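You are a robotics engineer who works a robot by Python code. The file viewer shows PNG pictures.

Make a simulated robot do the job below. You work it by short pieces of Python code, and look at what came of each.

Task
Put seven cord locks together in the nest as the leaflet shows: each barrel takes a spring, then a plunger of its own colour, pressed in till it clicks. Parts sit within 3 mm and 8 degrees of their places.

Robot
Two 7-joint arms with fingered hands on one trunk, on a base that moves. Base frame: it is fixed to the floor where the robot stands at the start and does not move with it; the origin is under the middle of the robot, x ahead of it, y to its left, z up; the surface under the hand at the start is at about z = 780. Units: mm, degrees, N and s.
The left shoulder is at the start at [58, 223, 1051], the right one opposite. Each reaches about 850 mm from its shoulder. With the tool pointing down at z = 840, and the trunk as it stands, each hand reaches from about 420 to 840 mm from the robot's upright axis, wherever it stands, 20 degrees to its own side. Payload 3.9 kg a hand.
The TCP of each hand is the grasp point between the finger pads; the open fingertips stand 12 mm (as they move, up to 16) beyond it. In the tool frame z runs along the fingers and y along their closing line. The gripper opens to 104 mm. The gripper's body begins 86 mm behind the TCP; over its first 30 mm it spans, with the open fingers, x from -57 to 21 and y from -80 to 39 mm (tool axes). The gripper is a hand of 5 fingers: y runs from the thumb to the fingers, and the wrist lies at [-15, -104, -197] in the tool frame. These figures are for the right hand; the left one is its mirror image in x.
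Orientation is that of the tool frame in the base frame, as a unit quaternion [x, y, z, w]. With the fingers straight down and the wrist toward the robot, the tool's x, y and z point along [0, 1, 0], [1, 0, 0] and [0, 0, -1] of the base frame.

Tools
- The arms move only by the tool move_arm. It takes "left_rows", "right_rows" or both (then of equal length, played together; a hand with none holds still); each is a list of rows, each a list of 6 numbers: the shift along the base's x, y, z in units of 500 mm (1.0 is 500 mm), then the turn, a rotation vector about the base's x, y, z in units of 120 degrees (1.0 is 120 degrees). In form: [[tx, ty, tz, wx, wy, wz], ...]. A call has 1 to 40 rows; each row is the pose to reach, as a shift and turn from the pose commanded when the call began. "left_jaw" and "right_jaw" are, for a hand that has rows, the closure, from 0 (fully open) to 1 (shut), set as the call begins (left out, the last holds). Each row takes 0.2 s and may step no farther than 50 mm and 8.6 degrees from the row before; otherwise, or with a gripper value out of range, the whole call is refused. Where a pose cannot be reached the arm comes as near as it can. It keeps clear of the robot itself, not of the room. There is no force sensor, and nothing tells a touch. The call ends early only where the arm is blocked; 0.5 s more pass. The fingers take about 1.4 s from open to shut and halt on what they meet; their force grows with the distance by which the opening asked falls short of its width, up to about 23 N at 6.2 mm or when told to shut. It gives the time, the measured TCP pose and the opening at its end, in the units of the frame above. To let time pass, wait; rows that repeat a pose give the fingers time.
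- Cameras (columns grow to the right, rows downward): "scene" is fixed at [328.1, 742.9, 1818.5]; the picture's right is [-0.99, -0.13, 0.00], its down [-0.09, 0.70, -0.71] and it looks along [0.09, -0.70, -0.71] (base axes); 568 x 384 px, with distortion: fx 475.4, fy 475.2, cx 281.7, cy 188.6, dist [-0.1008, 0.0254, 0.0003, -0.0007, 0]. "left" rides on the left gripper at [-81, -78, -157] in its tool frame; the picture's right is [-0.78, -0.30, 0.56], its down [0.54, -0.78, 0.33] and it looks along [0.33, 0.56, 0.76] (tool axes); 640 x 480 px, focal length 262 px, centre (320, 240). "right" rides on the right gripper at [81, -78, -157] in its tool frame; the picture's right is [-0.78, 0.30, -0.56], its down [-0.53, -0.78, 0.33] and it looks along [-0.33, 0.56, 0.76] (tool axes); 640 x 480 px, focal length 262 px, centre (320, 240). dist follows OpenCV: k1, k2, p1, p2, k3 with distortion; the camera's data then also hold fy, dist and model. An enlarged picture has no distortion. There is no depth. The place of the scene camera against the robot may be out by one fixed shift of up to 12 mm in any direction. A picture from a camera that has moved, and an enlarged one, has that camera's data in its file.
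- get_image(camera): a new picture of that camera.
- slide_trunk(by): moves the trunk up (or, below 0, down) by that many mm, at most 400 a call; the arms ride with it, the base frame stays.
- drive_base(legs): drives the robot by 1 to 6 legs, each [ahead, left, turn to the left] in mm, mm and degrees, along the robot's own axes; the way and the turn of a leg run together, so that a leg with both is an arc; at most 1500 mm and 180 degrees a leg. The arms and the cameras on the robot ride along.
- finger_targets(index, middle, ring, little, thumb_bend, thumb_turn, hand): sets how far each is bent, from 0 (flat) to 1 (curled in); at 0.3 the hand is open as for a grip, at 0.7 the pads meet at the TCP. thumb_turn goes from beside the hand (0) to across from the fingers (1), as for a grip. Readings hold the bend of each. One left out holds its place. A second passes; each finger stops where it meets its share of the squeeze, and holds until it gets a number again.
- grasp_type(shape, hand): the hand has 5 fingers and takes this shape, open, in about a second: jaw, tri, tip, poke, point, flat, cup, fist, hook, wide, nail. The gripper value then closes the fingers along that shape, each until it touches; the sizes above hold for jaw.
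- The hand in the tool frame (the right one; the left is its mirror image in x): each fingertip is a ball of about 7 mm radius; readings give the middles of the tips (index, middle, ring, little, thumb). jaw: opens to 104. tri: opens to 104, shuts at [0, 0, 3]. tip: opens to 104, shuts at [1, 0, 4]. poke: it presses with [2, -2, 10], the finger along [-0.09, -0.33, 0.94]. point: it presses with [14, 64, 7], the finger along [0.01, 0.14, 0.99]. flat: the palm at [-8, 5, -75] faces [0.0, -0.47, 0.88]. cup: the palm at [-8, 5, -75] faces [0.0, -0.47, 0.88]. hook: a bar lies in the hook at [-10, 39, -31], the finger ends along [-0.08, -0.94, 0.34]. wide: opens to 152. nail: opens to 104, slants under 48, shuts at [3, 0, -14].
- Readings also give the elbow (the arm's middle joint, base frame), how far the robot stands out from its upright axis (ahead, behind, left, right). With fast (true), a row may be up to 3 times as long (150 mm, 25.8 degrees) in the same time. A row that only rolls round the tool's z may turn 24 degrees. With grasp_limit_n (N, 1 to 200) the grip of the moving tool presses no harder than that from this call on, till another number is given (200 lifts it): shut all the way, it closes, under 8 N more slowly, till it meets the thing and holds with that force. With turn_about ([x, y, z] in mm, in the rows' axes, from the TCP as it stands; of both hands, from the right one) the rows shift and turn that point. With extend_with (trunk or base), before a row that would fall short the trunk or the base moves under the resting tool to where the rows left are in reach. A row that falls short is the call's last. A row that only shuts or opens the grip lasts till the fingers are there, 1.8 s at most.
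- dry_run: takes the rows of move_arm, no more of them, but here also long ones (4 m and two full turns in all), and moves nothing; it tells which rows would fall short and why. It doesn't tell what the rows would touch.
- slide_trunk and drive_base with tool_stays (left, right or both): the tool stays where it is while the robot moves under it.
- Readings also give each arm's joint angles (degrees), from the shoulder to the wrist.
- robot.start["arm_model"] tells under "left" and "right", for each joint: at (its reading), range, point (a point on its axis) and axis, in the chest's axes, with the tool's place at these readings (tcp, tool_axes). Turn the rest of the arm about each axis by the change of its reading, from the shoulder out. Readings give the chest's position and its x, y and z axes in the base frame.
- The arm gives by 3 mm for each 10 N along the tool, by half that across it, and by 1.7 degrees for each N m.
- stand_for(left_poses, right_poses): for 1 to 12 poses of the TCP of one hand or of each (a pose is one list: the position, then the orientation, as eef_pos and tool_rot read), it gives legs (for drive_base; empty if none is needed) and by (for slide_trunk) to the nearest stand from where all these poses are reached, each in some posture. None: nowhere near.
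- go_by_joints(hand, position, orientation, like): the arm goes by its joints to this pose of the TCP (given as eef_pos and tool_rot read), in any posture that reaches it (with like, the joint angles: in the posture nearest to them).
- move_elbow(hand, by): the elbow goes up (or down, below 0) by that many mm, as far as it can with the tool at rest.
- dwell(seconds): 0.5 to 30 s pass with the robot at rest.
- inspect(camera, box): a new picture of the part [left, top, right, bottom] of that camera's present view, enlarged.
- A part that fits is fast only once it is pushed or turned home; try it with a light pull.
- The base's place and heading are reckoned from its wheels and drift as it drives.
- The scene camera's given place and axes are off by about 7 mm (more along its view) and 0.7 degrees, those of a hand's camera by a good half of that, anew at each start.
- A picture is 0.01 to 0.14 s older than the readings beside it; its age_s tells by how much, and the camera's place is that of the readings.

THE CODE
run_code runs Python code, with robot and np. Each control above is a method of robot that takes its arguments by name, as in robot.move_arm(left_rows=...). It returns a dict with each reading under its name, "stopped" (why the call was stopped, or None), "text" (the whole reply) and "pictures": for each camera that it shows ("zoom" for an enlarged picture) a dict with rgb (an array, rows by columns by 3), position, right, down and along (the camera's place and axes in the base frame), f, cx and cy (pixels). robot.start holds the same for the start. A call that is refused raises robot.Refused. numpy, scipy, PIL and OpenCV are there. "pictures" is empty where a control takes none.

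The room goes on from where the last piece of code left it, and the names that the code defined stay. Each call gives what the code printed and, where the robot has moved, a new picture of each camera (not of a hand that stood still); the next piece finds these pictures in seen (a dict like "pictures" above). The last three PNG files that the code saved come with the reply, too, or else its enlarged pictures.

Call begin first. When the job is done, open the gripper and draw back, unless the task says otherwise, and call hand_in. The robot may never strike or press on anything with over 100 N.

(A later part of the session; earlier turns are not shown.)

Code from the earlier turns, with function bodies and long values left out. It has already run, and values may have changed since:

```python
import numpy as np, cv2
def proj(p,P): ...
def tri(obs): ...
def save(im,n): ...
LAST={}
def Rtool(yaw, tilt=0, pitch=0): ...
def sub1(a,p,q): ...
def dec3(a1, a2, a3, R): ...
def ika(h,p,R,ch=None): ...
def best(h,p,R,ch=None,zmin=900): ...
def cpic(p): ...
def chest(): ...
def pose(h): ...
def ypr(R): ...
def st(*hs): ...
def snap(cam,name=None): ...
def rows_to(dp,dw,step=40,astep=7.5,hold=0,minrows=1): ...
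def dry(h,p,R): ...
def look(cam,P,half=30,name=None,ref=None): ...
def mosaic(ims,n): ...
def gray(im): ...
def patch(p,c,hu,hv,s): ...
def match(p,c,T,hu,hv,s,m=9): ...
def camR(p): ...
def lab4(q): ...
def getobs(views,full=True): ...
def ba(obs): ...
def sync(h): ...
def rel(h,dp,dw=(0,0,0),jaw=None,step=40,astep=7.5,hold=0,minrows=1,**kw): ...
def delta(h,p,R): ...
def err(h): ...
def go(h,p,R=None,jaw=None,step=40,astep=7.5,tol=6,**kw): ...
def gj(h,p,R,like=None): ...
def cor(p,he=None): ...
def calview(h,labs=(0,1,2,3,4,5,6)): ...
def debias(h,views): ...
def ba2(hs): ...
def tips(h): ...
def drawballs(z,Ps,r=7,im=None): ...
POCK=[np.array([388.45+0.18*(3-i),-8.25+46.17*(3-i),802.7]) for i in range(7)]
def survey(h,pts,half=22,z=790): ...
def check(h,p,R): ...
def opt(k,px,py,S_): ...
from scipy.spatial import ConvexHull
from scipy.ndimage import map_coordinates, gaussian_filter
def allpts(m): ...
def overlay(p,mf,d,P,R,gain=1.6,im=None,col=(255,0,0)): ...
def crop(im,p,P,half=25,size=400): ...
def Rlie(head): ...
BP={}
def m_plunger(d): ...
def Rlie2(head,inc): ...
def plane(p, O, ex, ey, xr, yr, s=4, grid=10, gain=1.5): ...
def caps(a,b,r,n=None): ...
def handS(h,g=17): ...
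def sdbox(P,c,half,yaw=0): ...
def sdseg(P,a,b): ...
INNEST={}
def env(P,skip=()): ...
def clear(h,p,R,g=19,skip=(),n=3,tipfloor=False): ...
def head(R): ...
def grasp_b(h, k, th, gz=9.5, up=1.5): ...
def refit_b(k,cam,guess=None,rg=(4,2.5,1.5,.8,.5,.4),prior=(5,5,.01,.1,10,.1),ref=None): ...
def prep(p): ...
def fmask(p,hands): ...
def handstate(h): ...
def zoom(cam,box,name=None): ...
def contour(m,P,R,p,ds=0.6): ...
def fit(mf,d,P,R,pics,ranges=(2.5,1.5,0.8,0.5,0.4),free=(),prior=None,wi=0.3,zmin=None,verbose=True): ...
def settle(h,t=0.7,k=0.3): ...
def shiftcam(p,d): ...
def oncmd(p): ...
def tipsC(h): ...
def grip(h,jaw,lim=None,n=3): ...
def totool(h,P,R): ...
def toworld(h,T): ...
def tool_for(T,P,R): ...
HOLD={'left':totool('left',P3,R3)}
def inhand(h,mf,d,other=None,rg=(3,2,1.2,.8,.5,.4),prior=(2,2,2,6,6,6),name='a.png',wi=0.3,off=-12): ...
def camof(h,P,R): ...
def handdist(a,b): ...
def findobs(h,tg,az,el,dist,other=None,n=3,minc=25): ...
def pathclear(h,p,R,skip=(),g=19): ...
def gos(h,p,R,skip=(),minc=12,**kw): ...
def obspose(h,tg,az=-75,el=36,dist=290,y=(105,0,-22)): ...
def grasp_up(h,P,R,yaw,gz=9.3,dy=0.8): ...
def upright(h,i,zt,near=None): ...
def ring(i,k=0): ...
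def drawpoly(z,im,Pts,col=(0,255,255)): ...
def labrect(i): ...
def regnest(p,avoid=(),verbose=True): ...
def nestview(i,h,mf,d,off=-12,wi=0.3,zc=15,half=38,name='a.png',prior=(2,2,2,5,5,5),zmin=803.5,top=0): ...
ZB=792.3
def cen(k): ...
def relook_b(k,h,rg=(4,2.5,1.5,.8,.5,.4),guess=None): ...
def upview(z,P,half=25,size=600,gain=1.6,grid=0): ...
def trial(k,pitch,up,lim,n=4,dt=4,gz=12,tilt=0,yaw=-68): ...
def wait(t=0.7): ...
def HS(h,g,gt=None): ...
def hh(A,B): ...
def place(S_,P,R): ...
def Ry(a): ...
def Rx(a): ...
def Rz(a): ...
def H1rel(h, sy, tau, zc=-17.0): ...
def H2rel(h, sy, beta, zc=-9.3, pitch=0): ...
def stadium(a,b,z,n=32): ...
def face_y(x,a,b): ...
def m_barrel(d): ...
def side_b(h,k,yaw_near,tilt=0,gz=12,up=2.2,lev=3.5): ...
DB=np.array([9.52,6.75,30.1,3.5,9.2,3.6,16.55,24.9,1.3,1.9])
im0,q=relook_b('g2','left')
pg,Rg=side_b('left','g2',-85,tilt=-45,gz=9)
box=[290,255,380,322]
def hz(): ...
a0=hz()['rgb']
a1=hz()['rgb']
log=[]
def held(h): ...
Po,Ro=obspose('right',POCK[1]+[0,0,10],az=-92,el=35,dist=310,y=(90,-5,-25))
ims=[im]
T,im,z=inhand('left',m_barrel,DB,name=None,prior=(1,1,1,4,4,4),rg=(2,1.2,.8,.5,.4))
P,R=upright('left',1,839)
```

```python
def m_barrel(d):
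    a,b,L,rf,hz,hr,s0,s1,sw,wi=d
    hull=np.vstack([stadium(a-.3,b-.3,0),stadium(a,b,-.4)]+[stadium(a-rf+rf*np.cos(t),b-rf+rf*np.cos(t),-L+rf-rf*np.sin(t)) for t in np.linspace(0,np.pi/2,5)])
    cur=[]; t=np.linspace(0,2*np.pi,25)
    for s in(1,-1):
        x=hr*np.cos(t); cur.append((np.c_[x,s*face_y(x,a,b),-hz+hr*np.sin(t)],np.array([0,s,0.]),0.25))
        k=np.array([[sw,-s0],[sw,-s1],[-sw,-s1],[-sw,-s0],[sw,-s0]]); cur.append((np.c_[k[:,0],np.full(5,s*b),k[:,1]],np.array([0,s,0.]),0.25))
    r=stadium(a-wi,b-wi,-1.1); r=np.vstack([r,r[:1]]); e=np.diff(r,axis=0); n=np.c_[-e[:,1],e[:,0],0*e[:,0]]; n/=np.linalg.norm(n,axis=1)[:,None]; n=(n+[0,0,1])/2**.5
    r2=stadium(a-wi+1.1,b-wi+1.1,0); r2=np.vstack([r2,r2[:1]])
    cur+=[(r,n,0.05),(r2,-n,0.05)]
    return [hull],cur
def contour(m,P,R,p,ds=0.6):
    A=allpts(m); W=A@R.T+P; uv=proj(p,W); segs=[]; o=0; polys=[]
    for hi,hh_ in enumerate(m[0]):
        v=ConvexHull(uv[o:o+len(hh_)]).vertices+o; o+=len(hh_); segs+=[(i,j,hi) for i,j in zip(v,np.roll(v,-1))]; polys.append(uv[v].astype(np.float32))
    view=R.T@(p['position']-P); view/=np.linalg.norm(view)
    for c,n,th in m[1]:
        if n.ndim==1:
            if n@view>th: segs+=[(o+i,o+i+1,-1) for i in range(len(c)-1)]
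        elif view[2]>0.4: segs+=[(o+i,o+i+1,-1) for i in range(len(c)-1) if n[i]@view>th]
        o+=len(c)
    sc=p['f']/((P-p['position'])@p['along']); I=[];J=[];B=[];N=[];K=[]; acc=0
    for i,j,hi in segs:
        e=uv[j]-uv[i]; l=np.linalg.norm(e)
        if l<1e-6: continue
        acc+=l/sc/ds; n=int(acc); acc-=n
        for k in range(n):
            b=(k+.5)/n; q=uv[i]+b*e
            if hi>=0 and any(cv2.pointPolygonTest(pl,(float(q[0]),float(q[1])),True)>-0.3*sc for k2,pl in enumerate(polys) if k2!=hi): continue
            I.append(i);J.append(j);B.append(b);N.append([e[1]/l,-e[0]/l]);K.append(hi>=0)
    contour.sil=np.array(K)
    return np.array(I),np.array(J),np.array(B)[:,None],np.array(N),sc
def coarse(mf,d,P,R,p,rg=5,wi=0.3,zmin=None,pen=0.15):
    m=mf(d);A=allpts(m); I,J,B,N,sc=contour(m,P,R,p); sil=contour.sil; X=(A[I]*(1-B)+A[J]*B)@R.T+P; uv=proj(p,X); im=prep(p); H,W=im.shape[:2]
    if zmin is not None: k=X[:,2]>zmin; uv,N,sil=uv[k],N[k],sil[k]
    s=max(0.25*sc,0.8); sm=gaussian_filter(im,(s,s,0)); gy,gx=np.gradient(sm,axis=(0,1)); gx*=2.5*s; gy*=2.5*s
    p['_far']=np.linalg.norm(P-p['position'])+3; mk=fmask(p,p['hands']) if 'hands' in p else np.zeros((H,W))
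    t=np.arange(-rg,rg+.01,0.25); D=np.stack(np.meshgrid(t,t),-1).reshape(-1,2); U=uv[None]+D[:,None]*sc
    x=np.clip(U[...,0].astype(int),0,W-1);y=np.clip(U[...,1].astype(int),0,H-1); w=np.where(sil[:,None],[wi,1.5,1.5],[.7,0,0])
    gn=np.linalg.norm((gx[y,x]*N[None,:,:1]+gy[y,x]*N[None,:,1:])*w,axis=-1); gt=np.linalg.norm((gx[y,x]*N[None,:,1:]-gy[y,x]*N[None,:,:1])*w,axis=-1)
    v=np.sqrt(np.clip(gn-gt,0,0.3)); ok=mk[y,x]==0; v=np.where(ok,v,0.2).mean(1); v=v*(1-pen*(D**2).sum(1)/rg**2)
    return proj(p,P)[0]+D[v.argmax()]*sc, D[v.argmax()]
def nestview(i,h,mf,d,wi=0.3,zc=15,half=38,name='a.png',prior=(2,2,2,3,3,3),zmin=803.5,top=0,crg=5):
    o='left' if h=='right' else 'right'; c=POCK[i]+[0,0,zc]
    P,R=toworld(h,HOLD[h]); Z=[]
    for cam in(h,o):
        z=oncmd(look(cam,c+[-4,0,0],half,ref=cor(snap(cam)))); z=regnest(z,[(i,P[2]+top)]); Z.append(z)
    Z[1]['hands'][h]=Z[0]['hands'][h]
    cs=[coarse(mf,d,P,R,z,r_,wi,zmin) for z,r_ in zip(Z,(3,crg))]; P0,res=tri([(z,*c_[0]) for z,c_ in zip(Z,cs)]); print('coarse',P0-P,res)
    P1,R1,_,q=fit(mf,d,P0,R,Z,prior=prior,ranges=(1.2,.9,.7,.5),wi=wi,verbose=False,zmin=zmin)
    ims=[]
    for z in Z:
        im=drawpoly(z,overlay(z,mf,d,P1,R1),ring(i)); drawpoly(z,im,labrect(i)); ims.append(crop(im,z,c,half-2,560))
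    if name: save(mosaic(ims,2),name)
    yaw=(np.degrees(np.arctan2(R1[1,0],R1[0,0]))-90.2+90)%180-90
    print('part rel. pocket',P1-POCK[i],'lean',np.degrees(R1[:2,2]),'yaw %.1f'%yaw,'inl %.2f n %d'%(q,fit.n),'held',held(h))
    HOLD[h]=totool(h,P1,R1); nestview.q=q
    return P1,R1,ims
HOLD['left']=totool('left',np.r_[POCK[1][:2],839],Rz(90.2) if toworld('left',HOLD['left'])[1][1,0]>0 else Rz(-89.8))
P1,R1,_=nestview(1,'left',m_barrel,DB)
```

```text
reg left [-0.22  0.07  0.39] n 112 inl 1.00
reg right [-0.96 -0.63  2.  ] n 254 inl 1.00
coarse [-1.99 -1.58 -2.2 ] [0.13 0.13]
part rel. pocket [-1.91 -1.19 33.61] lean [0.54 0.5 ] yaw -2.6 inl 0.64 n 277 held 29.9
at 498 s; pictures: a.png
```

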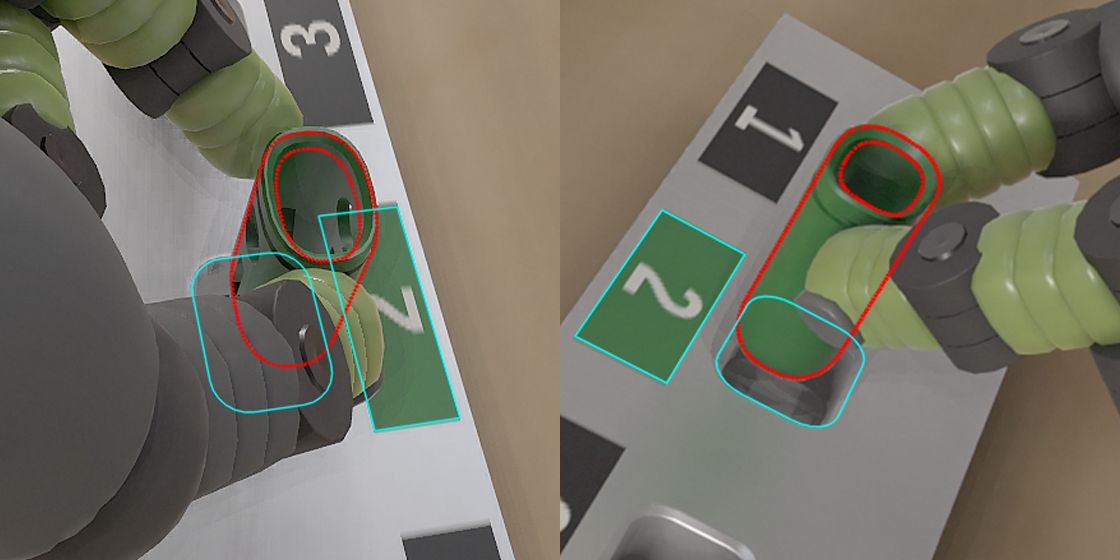

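```python
def seated(i,mf=None,d=None,z0=823,name=None,zmin=803.5):
    mf=mf or m_barrel; d=DB if d is None else d
    Z=[regnest(oncmd(look(cam,POCK[i]+[-4,0,z0-813],32,ref=cor(snap(cam)))),[(i,z0+5)],verbose=False) for cam in('left','right')]
    P=np.r_[POCK[i][:2],z0]; R=Rz(90.2)
    cs=[coarse(mf,d,P,R,z,4,0.3,zmin) for z in Z]; P0,res=tri([(z,*c_[0]) for z,c_ in zip(Z,cs)])
    P1,R1,_,q=fit(mf,d,P0,R,Z,prior=(2,2,2,3,3,3),ranges=(1.2,.9,.7,.5),verbose=False,zmin=zmin)
    print('seated',i+1,P1-POCK[i],'lean',np.degrees(R1[:2,2]),'inl %.2f'%q,res)
    return P1,[crop(overlay(z,mf,d,P1,R1),z,POCK[i]+[0,0,z0-813],26,560) for z in Z]
def put_barrel(h,i):
    P,R=upright(h,i,835); go(h,P,R,step=5)
    P,R=upright(h,i,823.8); print(clear(h,P,R,20,[i],2)); go(h,P,R,step=2.5); wait(0.5)
    P1,R1,ims=nestview(i,h,m_barrel,DB,name=None,crg=3)
    if np.linalg.norm((P1-POCK[i])[:2])<1.8 and P1[2]<826 and held(h)>20:
        grip(h,0.745); go(h,P+[0,0,22],R,step=8); go(h,P-R[:,2]*25+[0,0,25],R); settle(h)
        P1,im2=seated(i); INNEST[i]=823.; ims+=im2
    else: print('NOT RELEASED')
    save(mosaic(ims,2),'a.png')
put_barrel('left',1)
```

```text
[(8.1, 'tips', 'nest'), (10.6, 'idx', 'nest')]
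reg left [-0.83 -0.4   0.45] n 148 inl 1.00
reg right [-0.89 -0.96  1.92] n 252 inl 1.00
coarse [-0.46 -0.32  0.39] [0.21 0.21]
part rel. pocket [-0.53 -0.38 21.31] lean [-0.35 -0.45] yaw -2.9 inl 0.63 n 227 held 29.9
width 28.6 [  0.5  20.6   4.2   1.  -22.5   2.9] [ 0.2  -1.48 -0.04] [-0.15  0.03  0.09]
seated 2 [ 0.64 -0.33 20.21] lean [ 0.32 -0.22] inl 0.72 [0.03 0.03]
at 505 s; pictures: scene, left, a.png
```

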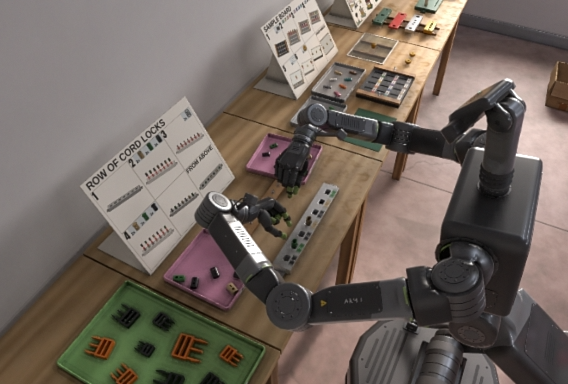

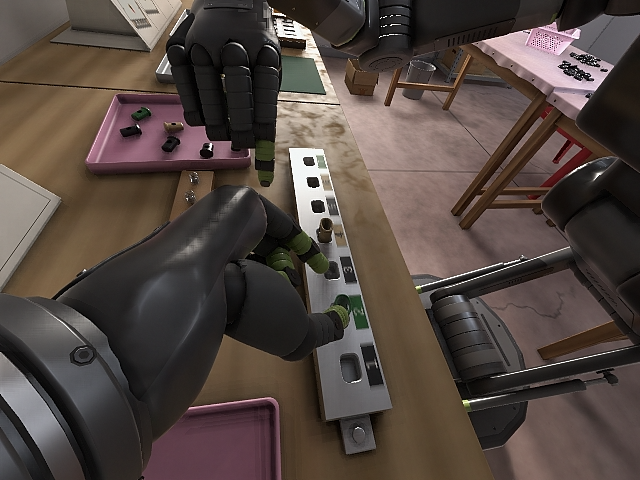

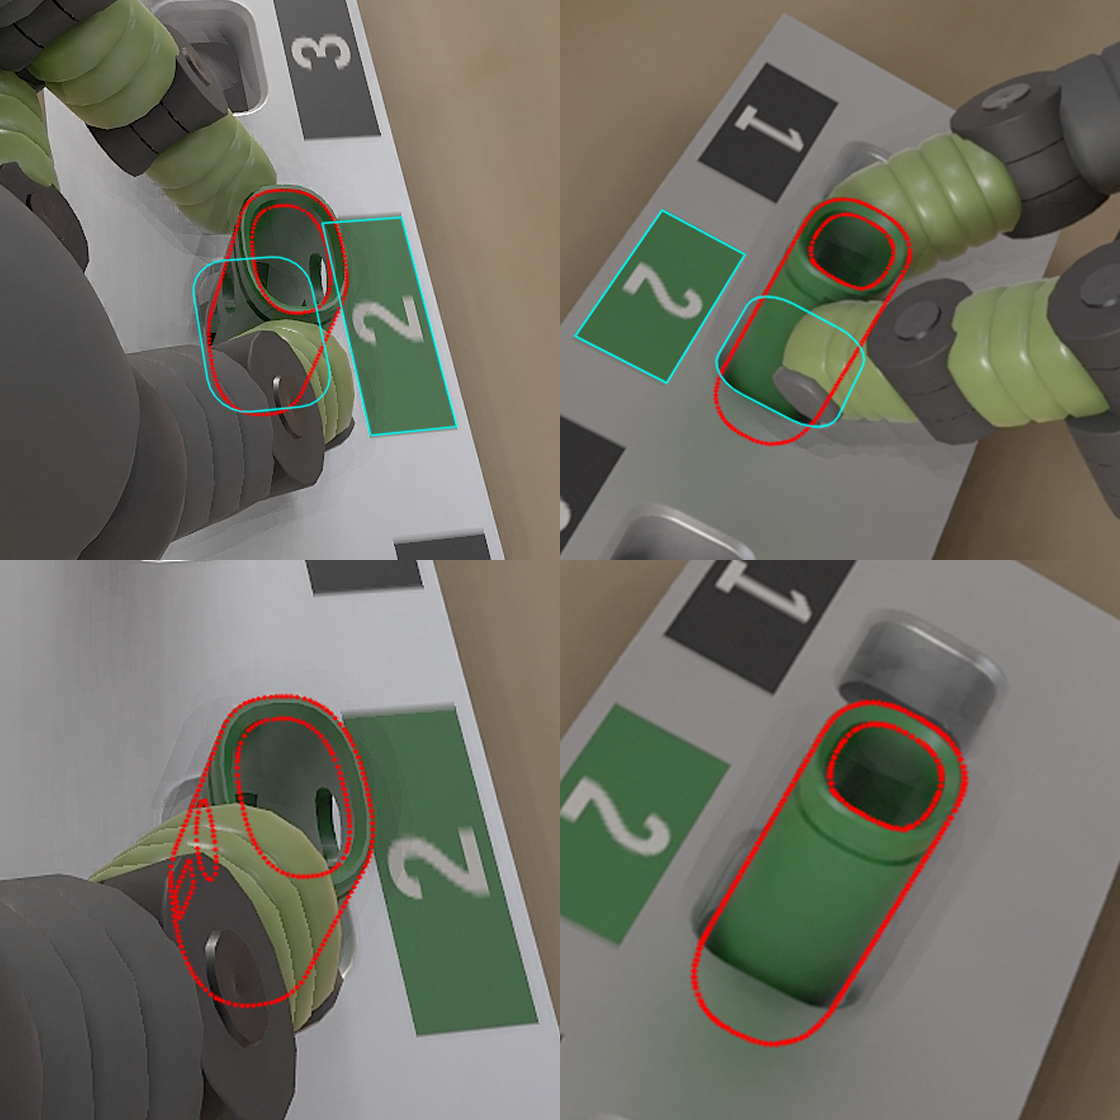

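```python
_handS=handS
def handS(h,g=17):
    S_=_handS(h,g); S_['tips'][1,3]=8.2; S_['tips'][1,1]-=0.8; S_['tips'][0,1]-=0.8; return S_
for k in BP: BP[k]=(np.r_[BP[k][0][:2],ZB],BP[k][1])
for k in BP:
    hd=head(BP[k][1])
    for tilt in(-45,-40,0,20,33):
        for yaw in ([hd+90] if tilt<0 else ([hd-90] if tilt>0 else [hd+90,hd-90])):
            o=[]
            for gz in(9,12,15):
                p,R=side_b('left',k,yaw,tilt,gz); o.append(clear('left',p,R,21,[k],1)[0])
            print(k,tilt,round((yaw+180)%360-180),round(best('left',p,R,zmin=880)[0]),o)
```

```text
g1 -45 117 0 [(-106.8, 'cam', 'leaflet'), (-104.5, 'cam', 'leaflet'), (-102.2, 'cam', 'leaflet')]
g1 -40 117 0 [(-95.0, 'cam', 'leaflet'), (-92.7, 'cam', 'leaflet'), (-90.4, 'cam', 'leaflet')]
g1 0 117 0 [(-7.0, 'tips', 'btray'), (-7.0, 'idx', 'btray'), (-7.3, 'idx', 'btray')]
g1 0 -63 15 [(-8.1, 'tips', 'btray'), (-8.2, 'tips', 'btray'), (-8.2, 'tips', 'btray')]
g1 20 -63 0 [(-8.0, 'tips', 'btray'), (-8.2, 'tips', 'btray'), (-8.2, 'tips', 'btray')]
g1 33 -63 0 [(-7.9, 'tips', 'btray'), (-8.2, 'tips', 'btray'), (-8.2, 'tips', 'btray')]
k1 -45 -156 0 [(-4.5, 'thumb', 'btray'), (-4.2, 'thumb', 'btray'), (-2.5, 'thumb', 'btray')]
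k1 -40 -156 0 [(-3.8, 'thumb', 'btray'), (-2.8, 'thumb', 'btray'), (-1.2, 'thumb', 'btray')]
k1 0 -156 0 [(3.1, 'thumb', 'btray'), (3.0, 'tips', 'g1'), (1.1, 'tips', 'g1')]
k1 0 24 48 [(5.1, 'idx', 'btray'), (4.1, 'idx', 'g1'), (2.4, 'idx', 'g1')]
k1 20 24 53 [(2.9, 'idx', 'btray'), (4.9, 'idx', 'g1'), (3.0, 'idx', 'g1')]
k1 33 24 53 [(0.9, 'idx', 'btray'), (3.3, 'idx', 'btray'), (3.4, 'idx', 'g1')]
k2 -45 48 14 [(14.5, 'idx', 'k1'), (13.0, 'idx', 'k1'), (11.5, 'idx', 'k1')]
k2 -40 48 16 [(14.5, 'idx', 'k1'), (13.1, 'idx', 'k1'), (11.6, 'idx', 'k1')]
k2 0 48 31 [(13.3, 'idx', 'k1'), (12.4, 'idx', 'k1'), (11.8, 'idx', 'k1')]
k2 0 -132 0 [(12.4, 'thumb', 'k1'), (11.8, 'thumb', 'k1'), (11.5, 'thumb', 'k1')]
k2 20 -132 0 [(13.2, 'thumb', 'k1'), (12.3, 'thumb', 'k1'), (11.7, 'thumb', 'k1')]
k2 33 -132 0 [(13.0, 'wrist', 'leaflet'), (12.5, 'thumb', 'k1'), (11.8, 'thumb', 'k1')]
k3 -45 -77 29 [(-4.4, 'thumb', 'btray'), (-2.8, 'thumb', 'btray'), (-1.8, 'thumb', 'btray')]
k3 -40 -77 31 [(-3.0, 'thumb', 'btray'), (-1.4, 'thumb', 'btray'), (0.0, 'thumb', 'btray')]
k3 0 -77 53 [(5.6, 'thumb', 'btray'), (4.1, 'thumb', 't2'), (2.3, 'tips', 't2')]
k3 0 103 16 [(6.8, 'idx', 't2'), (5.1, 'idx', 't2'), (3.5, 'idx', 't2')]
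k3 20 103 19 [(5.3, 'idx', 'btray'), (5.8, 'idx', 't2'), (4.1, 'idx', 't2')]
k3 33 103 17 [(3.2, 'idx', 'btray'), (5.2, 'idx', 'btray'), (4.5, 'idx', 't2')]
t2 -45 -114 56 [(-5.0, 'idx', 'btray'), (-5.0, 'idx', 'btray'), (-3.4, 'idx', 'btray')]
t2 -40 -114 58 [(-4.4, 'idx', 'btray'), (-4.2, 'idx', 'btray'), (-2.6, 'idx', 'btray')]
t2 0 -114 30 [(-1.4, 'idx', 'btray'), (1.4, 'idx', 'btray'), (3.5, 'idx', 'btray')]
t2 0 66 22 [(-1.6, 'thumb', 'btray'), (1.1, 'thumb', 'btray'), (3.8, 'thumb', 'btray')]
t2 20 66 28 [(-3.4, 'thumb', 'btray'), (-1.5, 'thumb', 'btray'), (0.9, 'thumb', 'btray')]
t2 33 66 24 [(-5.2, 'thumb', 'btray'), (-3.7, 'thumb', 'btray'), (-1.4, 'thumb', 'btray')]
at 505 s; pictures: none, as the robot has not moved
```

```python
def pick_b(k,yaw,tilt=0,gz=12,h='left',hover=22,lim=3,up=2.2,jaw=0.745):
    pg,Rg=side_b(h,k,yaw,tilt,gz,up)
    gos(h,pg+[0,0,hover],Rg,skip=[k],minc=4,jaw=jaw); settle(h); P0=BP[k][0].copy(); im,q=relook_b(k,h)
    if q<0.7 or np.linalg.norm(BP[k][0]-P0)>4.5: save(im,'a.png'); raise RuntimeError('doubtful fit')
    pg,Rg=side_b(h,k,yaw,tilt,gz,up); c=clear(h,pg,Rg,21,[k],2); print(c)
    go(h,pg+[0,0,7],Rg,step=8); go(h,pg,Rg,step=3); wait(0.5)
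    grip(h,1.0,lim); HOLD[h]=totool(h,*BP[k])
    go(h,pg+[0,0,4],Rg,step=2); go(h,pg+[0,0,18],Rg,step=7)
    T,im2,z=inhand(h,m_barrel,DB,name=None,prior=(1,1,1,3,3,3),rg=(2,1.2,.8,.5,.4)); print('held',held(h))
    if held(h)<24: save(mosaic([im,im2],2),'a.png'); raise RuntimeError('not held')
    return pg,Rg,[im,im2]
def lay_b(k,pg,Rg,c,hd,h='left'):
    P0,R0=BP[k]; a=(hd-head(R0)+180)%360-180; Q=Rz(a); c=np.r_[c,ZB]; c0=P0-R0[:,2]*15
    p=c+Q@(pg-c0); R=Q@Rg; BP[k]=(c+Q@(P0-c0),Q@R0); print(clear(h,p,R,21,[k],2))
    gos(h,p+[0,0,20],R,skip=[k],minc=3,step=20,astep=7); print('held',held(h))
    go(h,p+[0,0,0.7],R,step=4); wait(0.5); grip(h,0.745); go(h,p+[0,0,22],R,step=10); settle(h)
    im,q=relook_b(k,h); return im
gos('right',[440,-130,910],Rtool(80,0,-15))
gos('left',[450,130,890],Rtool(-70,10)); gos('left',[520,230,860],Rtool(0,0))
pg,Rg,ims=pick_b('k2',48,0,14)
ims.append(lay_b('k2',pg,Rg,[565,200],186)); save(mosaic(ims,3),'a.png')
```

```text
k2 [552.17 240.4  792.3 ] -41.7 moved [1.27 0.24] inl 0.91 n 184
[(11.4, 'idx', 'k1'), (14.9, 'tips', 'k1')]
width 13.4 [ -1.3  12.9   3.6   1.  -16.4   3. ] [-0.84 -0.36  1.32] [ 0.18 -0.09  0.17]
inhand [-13.64  -1.55   6.51] d [ 0.06 -1.72  0.91] rot [ 0.85 -0.38 -8.94] inl 0.66 n 133 w 13.3
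held 29.3
[(23.7, 'idx', 'btray'), (33.9, 'tips', 'btray')]
held 29.3
width 24.0 [ -0.3  20.9   4.6   0.5 -21.1   3.4] [-0.59 -0.45 -0.28] [-0.28 -0.13  0.06]
k2 [550.   200.39 792.3 ] -174.6 moved [-0.08  1.96] inl 0.88 n 180
at 528 s; pictures: scene, right, left, a.png
```

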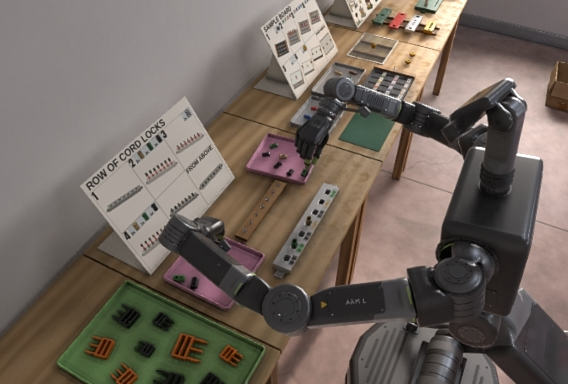

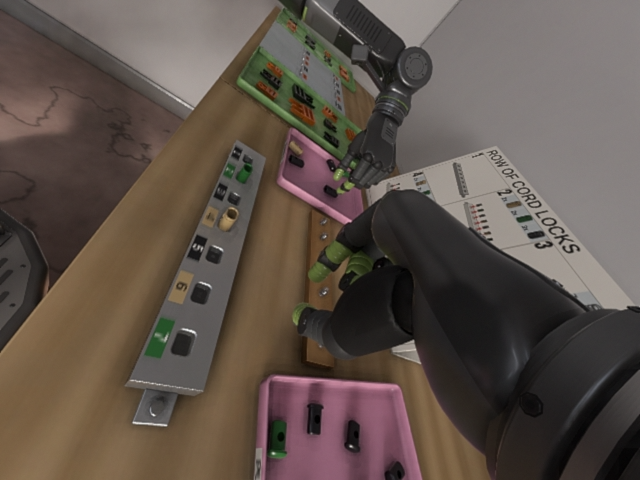

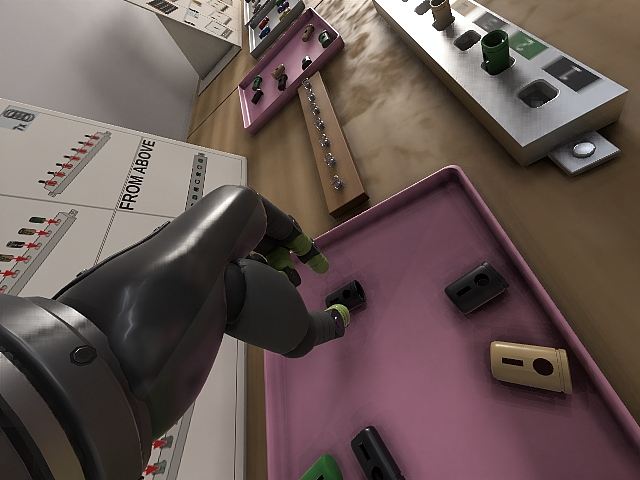

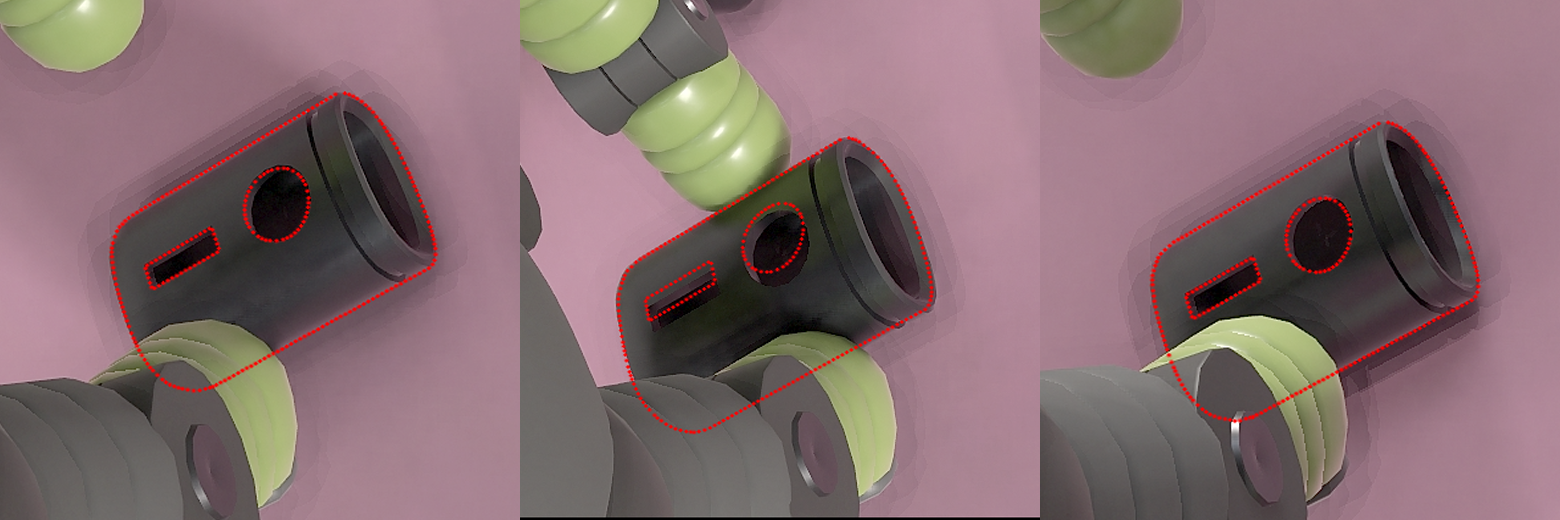

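```python
def env(P,skip=(),_env=env):
    keep=dict(INNEST); INNEST.clear(); o=_env(P,skip); INNEST.update(keep)
    for i,top in INNEST.items():
        if i in skip: continue
        q=P-POCK[i]; d=np.hypot(q[:,0],np.maximum(np.abs(q[:,1])-2.7,0))-7.1; dz=P[:,2]-top
        o['n%d'%i]=np.hypot(np.maximum(d,0),np.maximum(dz,0))+np.minimum(np.maximum(d,dz),0)
    return o
def chk(h,lo=24):
    if held(h)<lo: raise RuntimeError('lost it: %s'%held(h))
def carry_cd(k,i,pg,Rg,h='left'):
    del BP[k]
    go(h,pg+[0,0,38],Rg,step=10); chk(h)
    v=POCK[i][1]; P,R=upright(h,i,840,near=Rtool(-90,45))
    gos(h,[470,100,845],Rtool(-88,-25),step=25,astep=6); chk(h)
    gos(h,[450,max(v,40),850],Rtool(-88,15),step=25,astep=6); chk(h)
    gos(h,[425,v,848],R,step=25,astep=6); chk(h)
    gos(h,P,R,step=12,minc=5); chk(h)
def observe(i,h='right',**kw):
    a=dict(az=-92,el=35,dist=310,y=(90,-5,-25)); a.update(kw); Po,Ro=obspose(h,POCK[i]+[0,0,10],**a); gos(h,Po,Ro); settle(h,0.5)
observe(2,dist=330)
pg,Rg,ims=pick_b('k2',-85,-45,9)
carry_cd('k2',2,pg,Rg); settle('left',0.5)
P1,R1,im2=nestview(2,'left',m_barrel,DB,name=None); save(mosaic(ims+im2,2),'a.png')
P,R=upright('left',2,823.8); print([clear('left',P,R,g,[2],2) for g in(16,19,21)])
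```

```text
k2 [548.73 199.89 792.3 ] -174.7 moved [-1.27 -0.5 ] inl 0.81 n 218
[(20.9, 'idx', 'btray'), (23.5, 'thumb', 'k3')]
width 11.6 [ -1.3  14.2   4.1   0.  -15.9   2.7] [ 0.32 -0.21 -0.07] [ 0.29 -0.02  0.31]
inhand [-7.36 -0.56 -0.89] d [ 0.26 -0.73  0.52] rot [-3.76  1.01 -4.7 ] inl 0.47 n 121 w 11.3
held 30.8
reg left [-0.14 -0.32  0.33] n 90 inl 0.99
reg right [ 0.18 -1.53  0.99] n 344 inl 0.87
coarse [-1.59  0.75 -0.57] [0.35 0.35]
part rel. pocket [-1.43  0.75 36.1 ] lean [1.62 0.22] yaw 0.3 inl 0.61 n 298 held 30.0
[[(5.1, 'tips', 'nest'), (6.6, 'idx', 'n3')], [(5.1, 'idx', 'n3'), (5.1, 'tips', 'nest')], [(4.3, 'idx', 'n3'), (5.1, 'tips', 'nest')]]
at 547 s; pictures: scene, right, left, a.png
```

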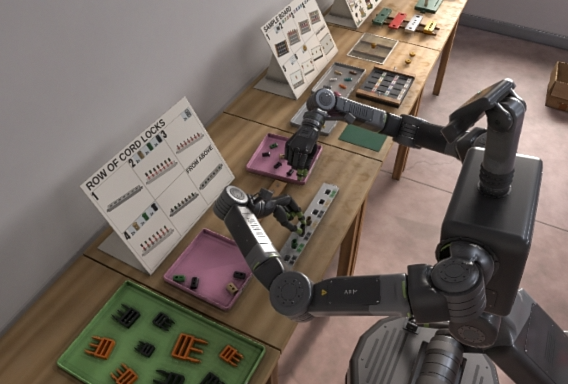

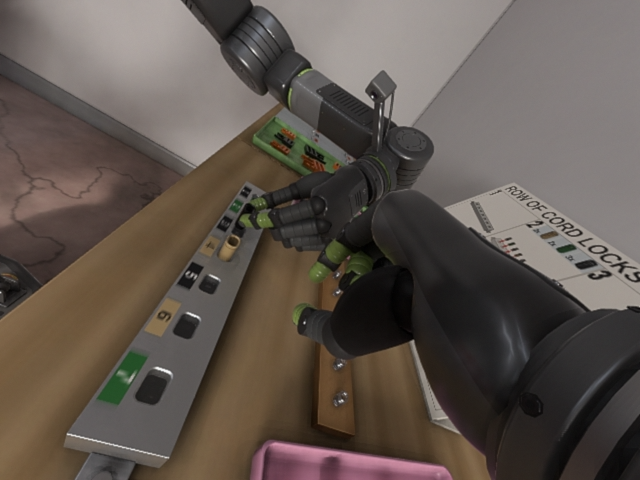

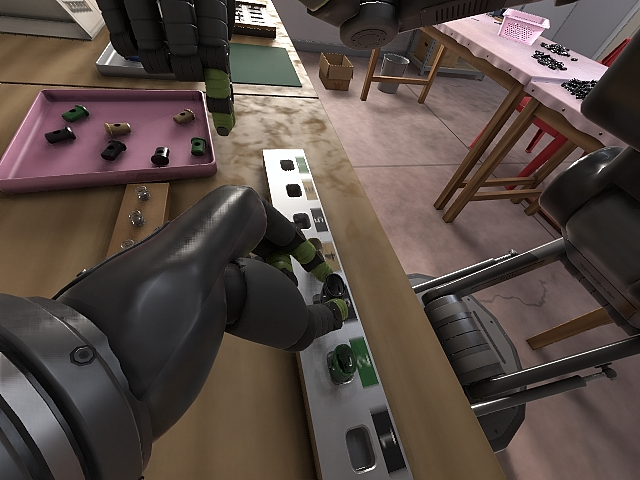

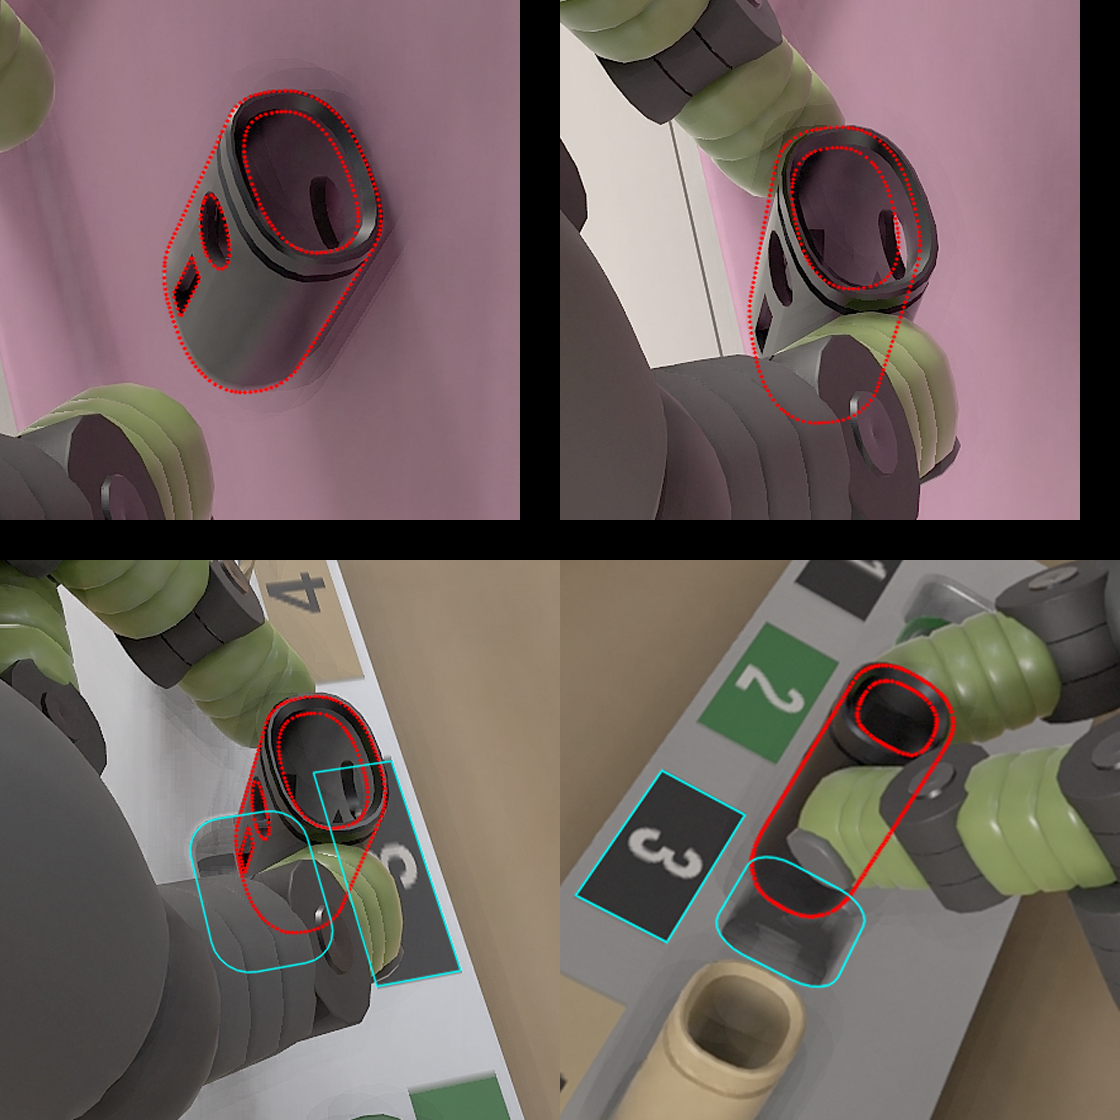

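```python
put_barrel('left',2)
```

```text
[(4.7, 'idx', 'n3'), (5.1, 'tips', 'nest')]
reg left [ 0.21 -0.25  0.24] n 139 inl 1.00
reg right [ 0.25 -1.55  0.92] n 344 inl 0.85
coarse [ 0.38  0.18 -0.03] [0.18 0.18]
part rel. pocket [ 0.52  0.25 21.  ] lean [2.12 0.44] yaw -1.5 inl 0.56 n 220 held 30.0
width 28.8 [  0.5  20.9   3.6   0.  -21.1   3.1] [-0.8  -0.75 -0.08] [ 0.09 -0.03  0.12]
seated 3 [ 0.24 -0.11 20.12] lean [0.35 0.16] inl 0.67 [0.09 0.09]
at 553 s; pictures: scene, left, a.png
```

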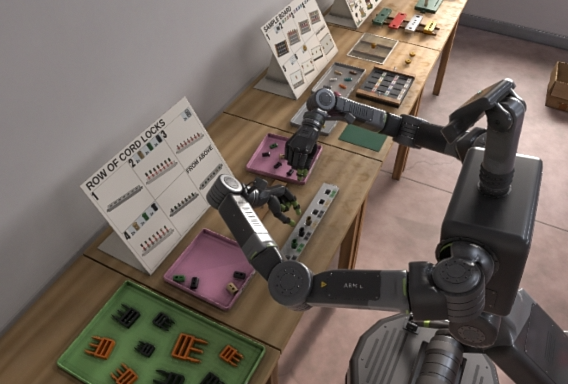

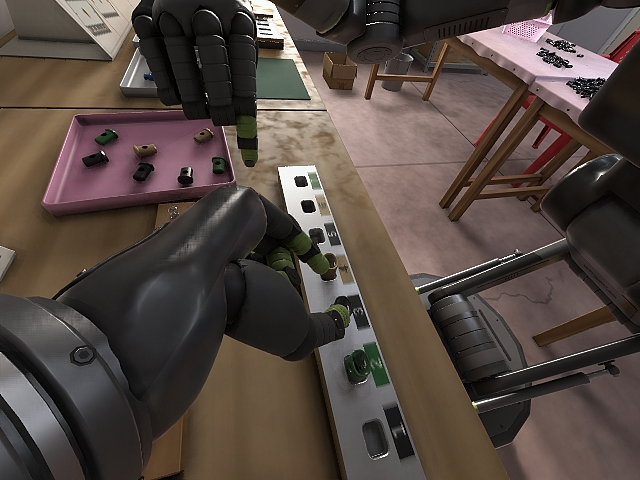

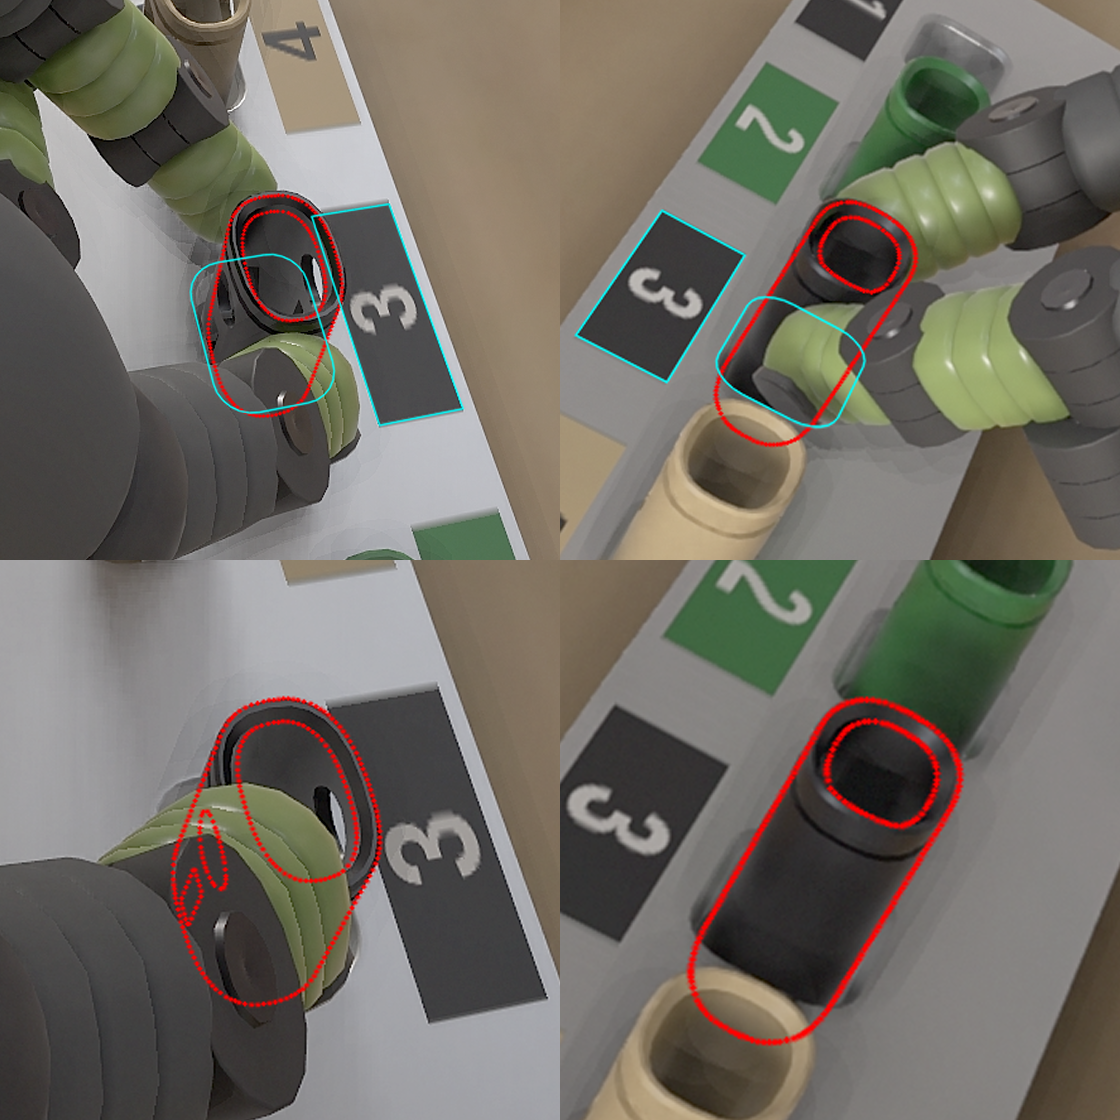

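```python
gos('left',[460,150,880],Rtool(-80,10))
pg,Rg,ims=pick_b('k3',-77,0,11)
ims.append(lay_b('k3',pg,Rg,[565,200],186))
observe(4,dist=330)
pg,Rg,im2=pick_b('k3',-85,-45,9); ims+=im2[1:]
carry_cd('k3',4,pg,Rg); settle('left',0.5)
P1,R1,im2=nestview(4,'left',m_barrel,DB,name=None); save(mosaic([cv2.resize(i,(480,480)) for i in ims+im2],3),'a.png')
```

```text
k3 [463.55 225.29 792.3 ] -166.8 moved [-1.04  2.64] inl 0.90 n 166
[(2.8, 'tips', 't2'), (2.9, 'thumb', 't2')]
width 13.5 [ -1.1  14.2   3.6  -0.5 -16.5   2.9] [ 0.11 -1.09  0.92] [ 0.08 -0.06  0.1 ]
inhand [-10.67  -0.16   6.32] d [ 0.03 -0.33  0.72] rot [ 0.1   3.46 -7.08] inl 0.55 n 122 w 13.2
held 30.7
[(23.4, 'idx', 'btray'), (33.6, 'tips', 'btray')]
held 30.8
width 23.5 [ -0.5  19.9   5.1   0.2 -22.    3.2] [-0.05  0.17 -0.18] [ 0.16 -0.03  0.18]
k3 [550.49 200.53 792.3 ] -176.3 moved [0.41 2.1 ] inl 0.88 n 164
k3 [548.3  201.07 792.3 ] -176.6 moved [-2.19  0.54] inl 0.67 n 231
Traceback (most recent call last):
  File "code75", line 6, in <module>
    pg,Rg,im2=pick_b('k3',-85,-45,9); ims+=im2[1:]
              ~~~~~~^^^^^^^^^^^^^^^^
  File "code72", line 5, in pick_b
    if q<0.7 or np.linalg.norm(BP[k][0]-P0)>4.5: save(im,'a.png'); raise RuntimeError('doubtful fit')
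                                                                   ^^^^^^^^^^^^^^^^^^^^^^^^^^^^^^^^^^
RuntimeError: doubtful fit
at 574 s; pictures: scene, right, left, a.png
```

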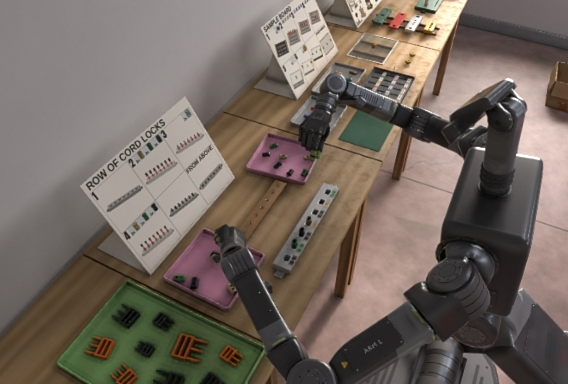

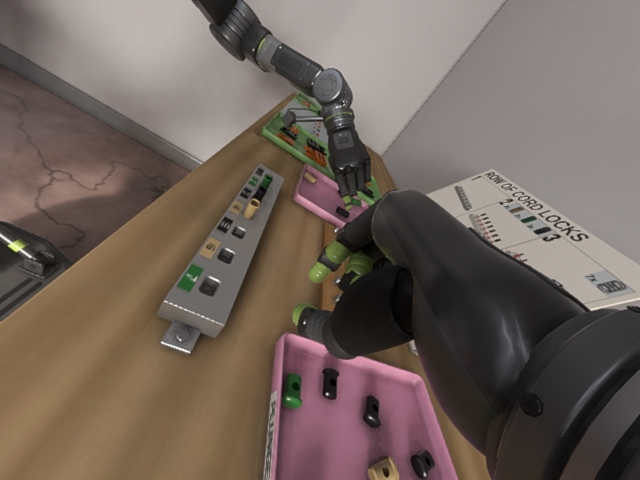

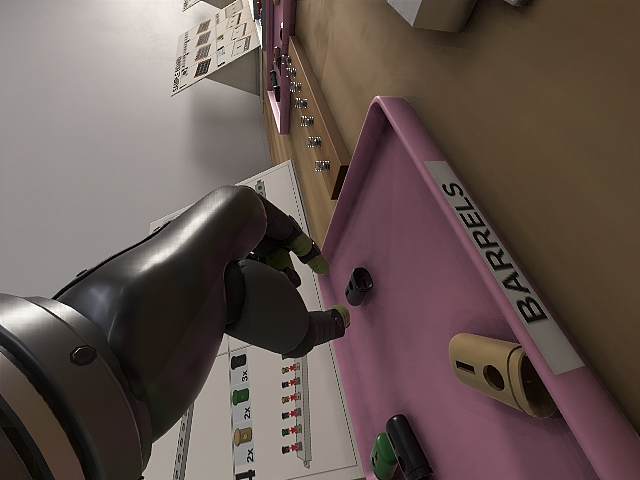

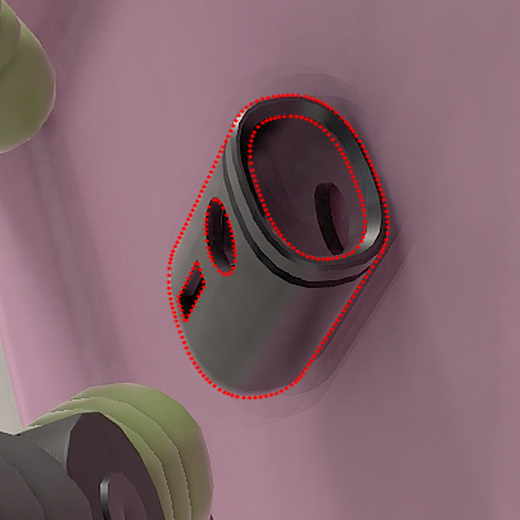

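```python
def pick_b(k,yaw,tilt=0,gz=12,h='left',hover=22,lim=3,up=2.2,jaw=0.745):
    pg,Rg=side_b(h,k,yaw,tilt,gz,up)
    gos(h,pg+[0,0,hover],Rg,skip=[k],minc=4,jaw=jaw); settle(h); P0=BP[k][0].copy(); im,q=relook_b(k,h)
    if q<0.55 or np.linalg.norm(BP[k][0]-P0)>4.5: save(im,'a.png'); raise RuntimeError('doubtful fit')
    pg,Rg=side_b(h,k,yaw,tilt,gz,up); c=clear(h,pg,Rg,21,[k],2); print(c)
    go(h,pg+[0,0,7],Rg,step=8); go(h,pg,Rg,step=3); wait(0.5)
    grip(h,1.0,lim); HOLD[h]=totool(h,*BP[k])
    go(h,pg+[0,0,4],Rg,step=2); go(h,pg+[0,0,18],Rg,step=7)
    T,im2,z=inhand(h,m_barrel,DB,name=None,prior=(1,1,1,3,3,3),rg=(2,1.2,.8,.5,.4)); print('held',held(h))
    if held(h)<24: save(mosaic([im,im2],2),'a.png'); raise RuntimeError('not held')
    return pg,Rg,[im,im2]
pg,Rg,ims=pick_b('k3',-85,-45,9,up=1.9)
carry_cd('k3',4,pg,Rg); settle('left',0.5)
P1,R1,im2=nestview(4,'left',m_barrel,DB,name=None); save(mosaic([cv2.resize(i,(480,480)) for i in ims+im2],2),'a.png')
```

```text
k3 [548.81 200.65 792.3 ] -176.8 moved [ 0.51 -0.42] inl 0.73 n 225
[(21.8, 'idx', 'btray'), (33.7, 'curl', 'table')]
width 10.1 [ -1.4  12.9   4.7  -0.3 -18.1   3.7] [-0.12 -0.12  0.23] [-0.14 -0.05  0.08]
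inhand [-6.83 -1.12 -1.31] d [ 0.57 -1.3   0.31] rot [-0.52 -1.62 -0.62] inl 0.56 n 120 w 10.3
held 29.8
reg left [0.32 0.46 1.41] n 105 inl 0.98
reg right [-0.47 -0.85  0.73] n 378 inl 0.96
coarse [-1.23  1.72 -1.28] [0.37 0.37]
part rel. pocket [-1.05  2.12 35.67] lean [1.01 0.78] yaw 0.2 inl 0.56 n 291 held 28.9
at 588 s; pictures: scene, left, a.png
```

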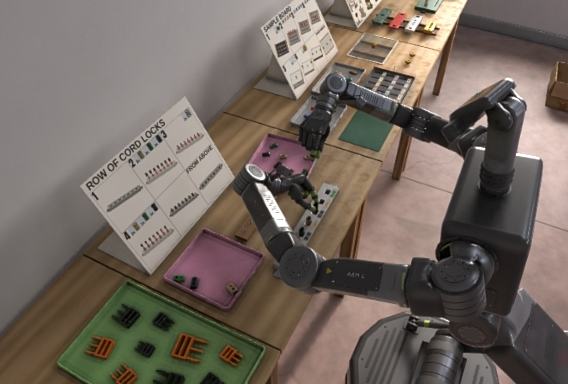

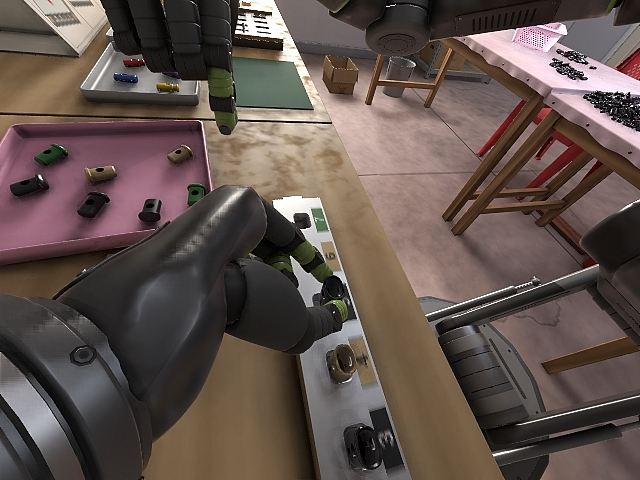

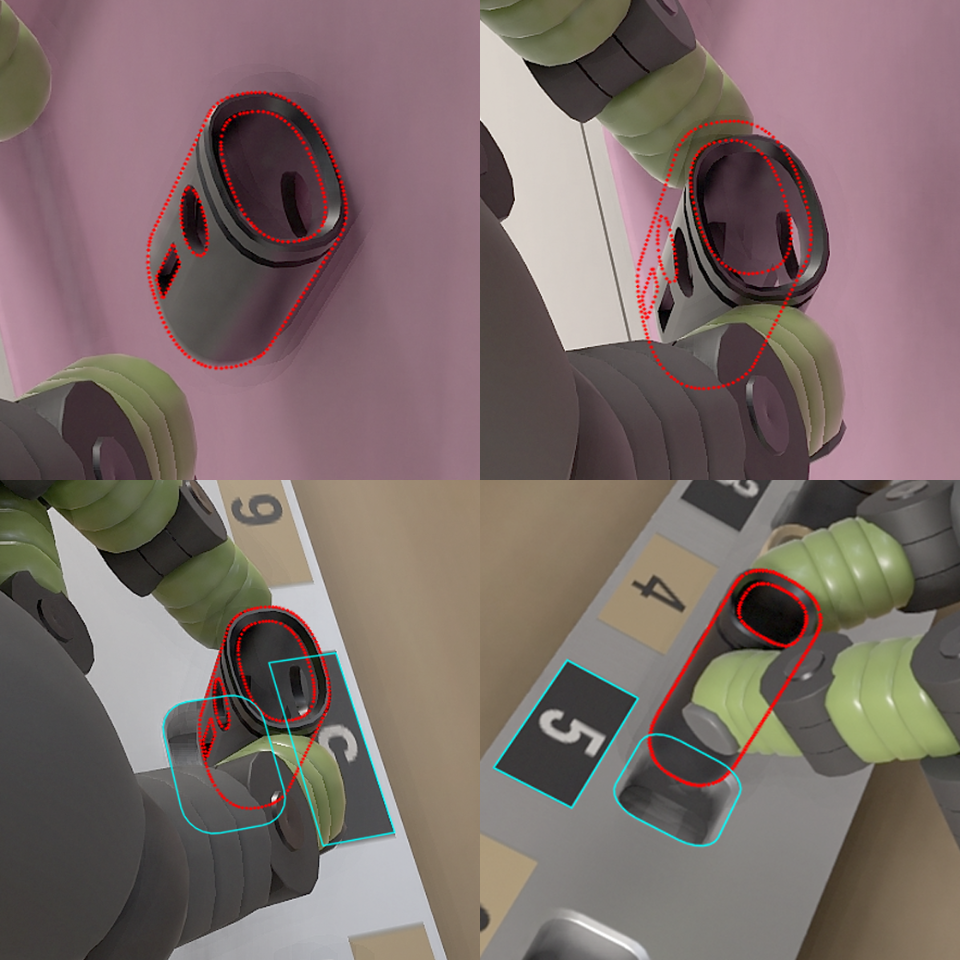

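```python
put_barrel('left',4)
gos('left',[450,60,885],Rtool(-88,25)); gos('left',[470,230,870],Rtool(-100,0))
pg,Rg,ims=pick_b('t2',-114,0,16)
ims.append(lay_b('t2',pg,Rg,[565,200],186)); save(mosaic(ims,3),'b.png')
```

```text
[(5.9, 'tips', 'nest'), (7.8, 'thumb', 'n3')]
reg left [0.12 0.14 1.16] n 142 inl 0.80
reg right [-0.51 -0.85  0.68] n 378 inl 0.96
coarse [ 0.02 -0.28 -0.47] [0.33 0.33]
part rel. pocket [ 0.23 -0.21 20.3 ] lean [ 3.05 -0.12] yaw 0.4 inl 0.48 n 211 held 28.9
width 27.4 [  0.7  19.6   3.9   0.  -21.8   2.7] [-0.4   0.04 -0.39] [-0.07  0.03  0.24]
seated 5 [ 0.3  -0.09 19.93] lean [0.23 0.58] inl 0.66 [0.29 0.29]
t2 [463.99 277.75 792.3 ] 155.7 moved [2.72 2.43] inl 0.77 n 132
[(6.7, 'idx', 'btray'), (9.5, 'tips', 'btray')]
width 12.3 [ -1.1  15.9   4.9  -0.6 -14.6   2.5] [-0.38 -0.39  0.92] [-0.19 -0.15  0.07]
inhand [-15.45   0.29   5.88] d [0.25 0.12 0.29] rot [ 0.3  -0.95 -4.66] inl 0.71 n 113 w 12.0
held 31.2
[(23.8, 'idx', 'btray'), (34.0, 'tips', 'btray')]
held 31.2
width 24.3 [ -0.2  20.8   3.9  -0.5 -21.    3.3] [1.6  0.72 0.12] [-0.28 -0.14 -0.29]
t2 [547.06 198.61 792.3 ] -175.0 moved [-3.02  0.17] inl 0.94 n 195
at 614 s; pictures: scene, left, a.png, b.png
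```

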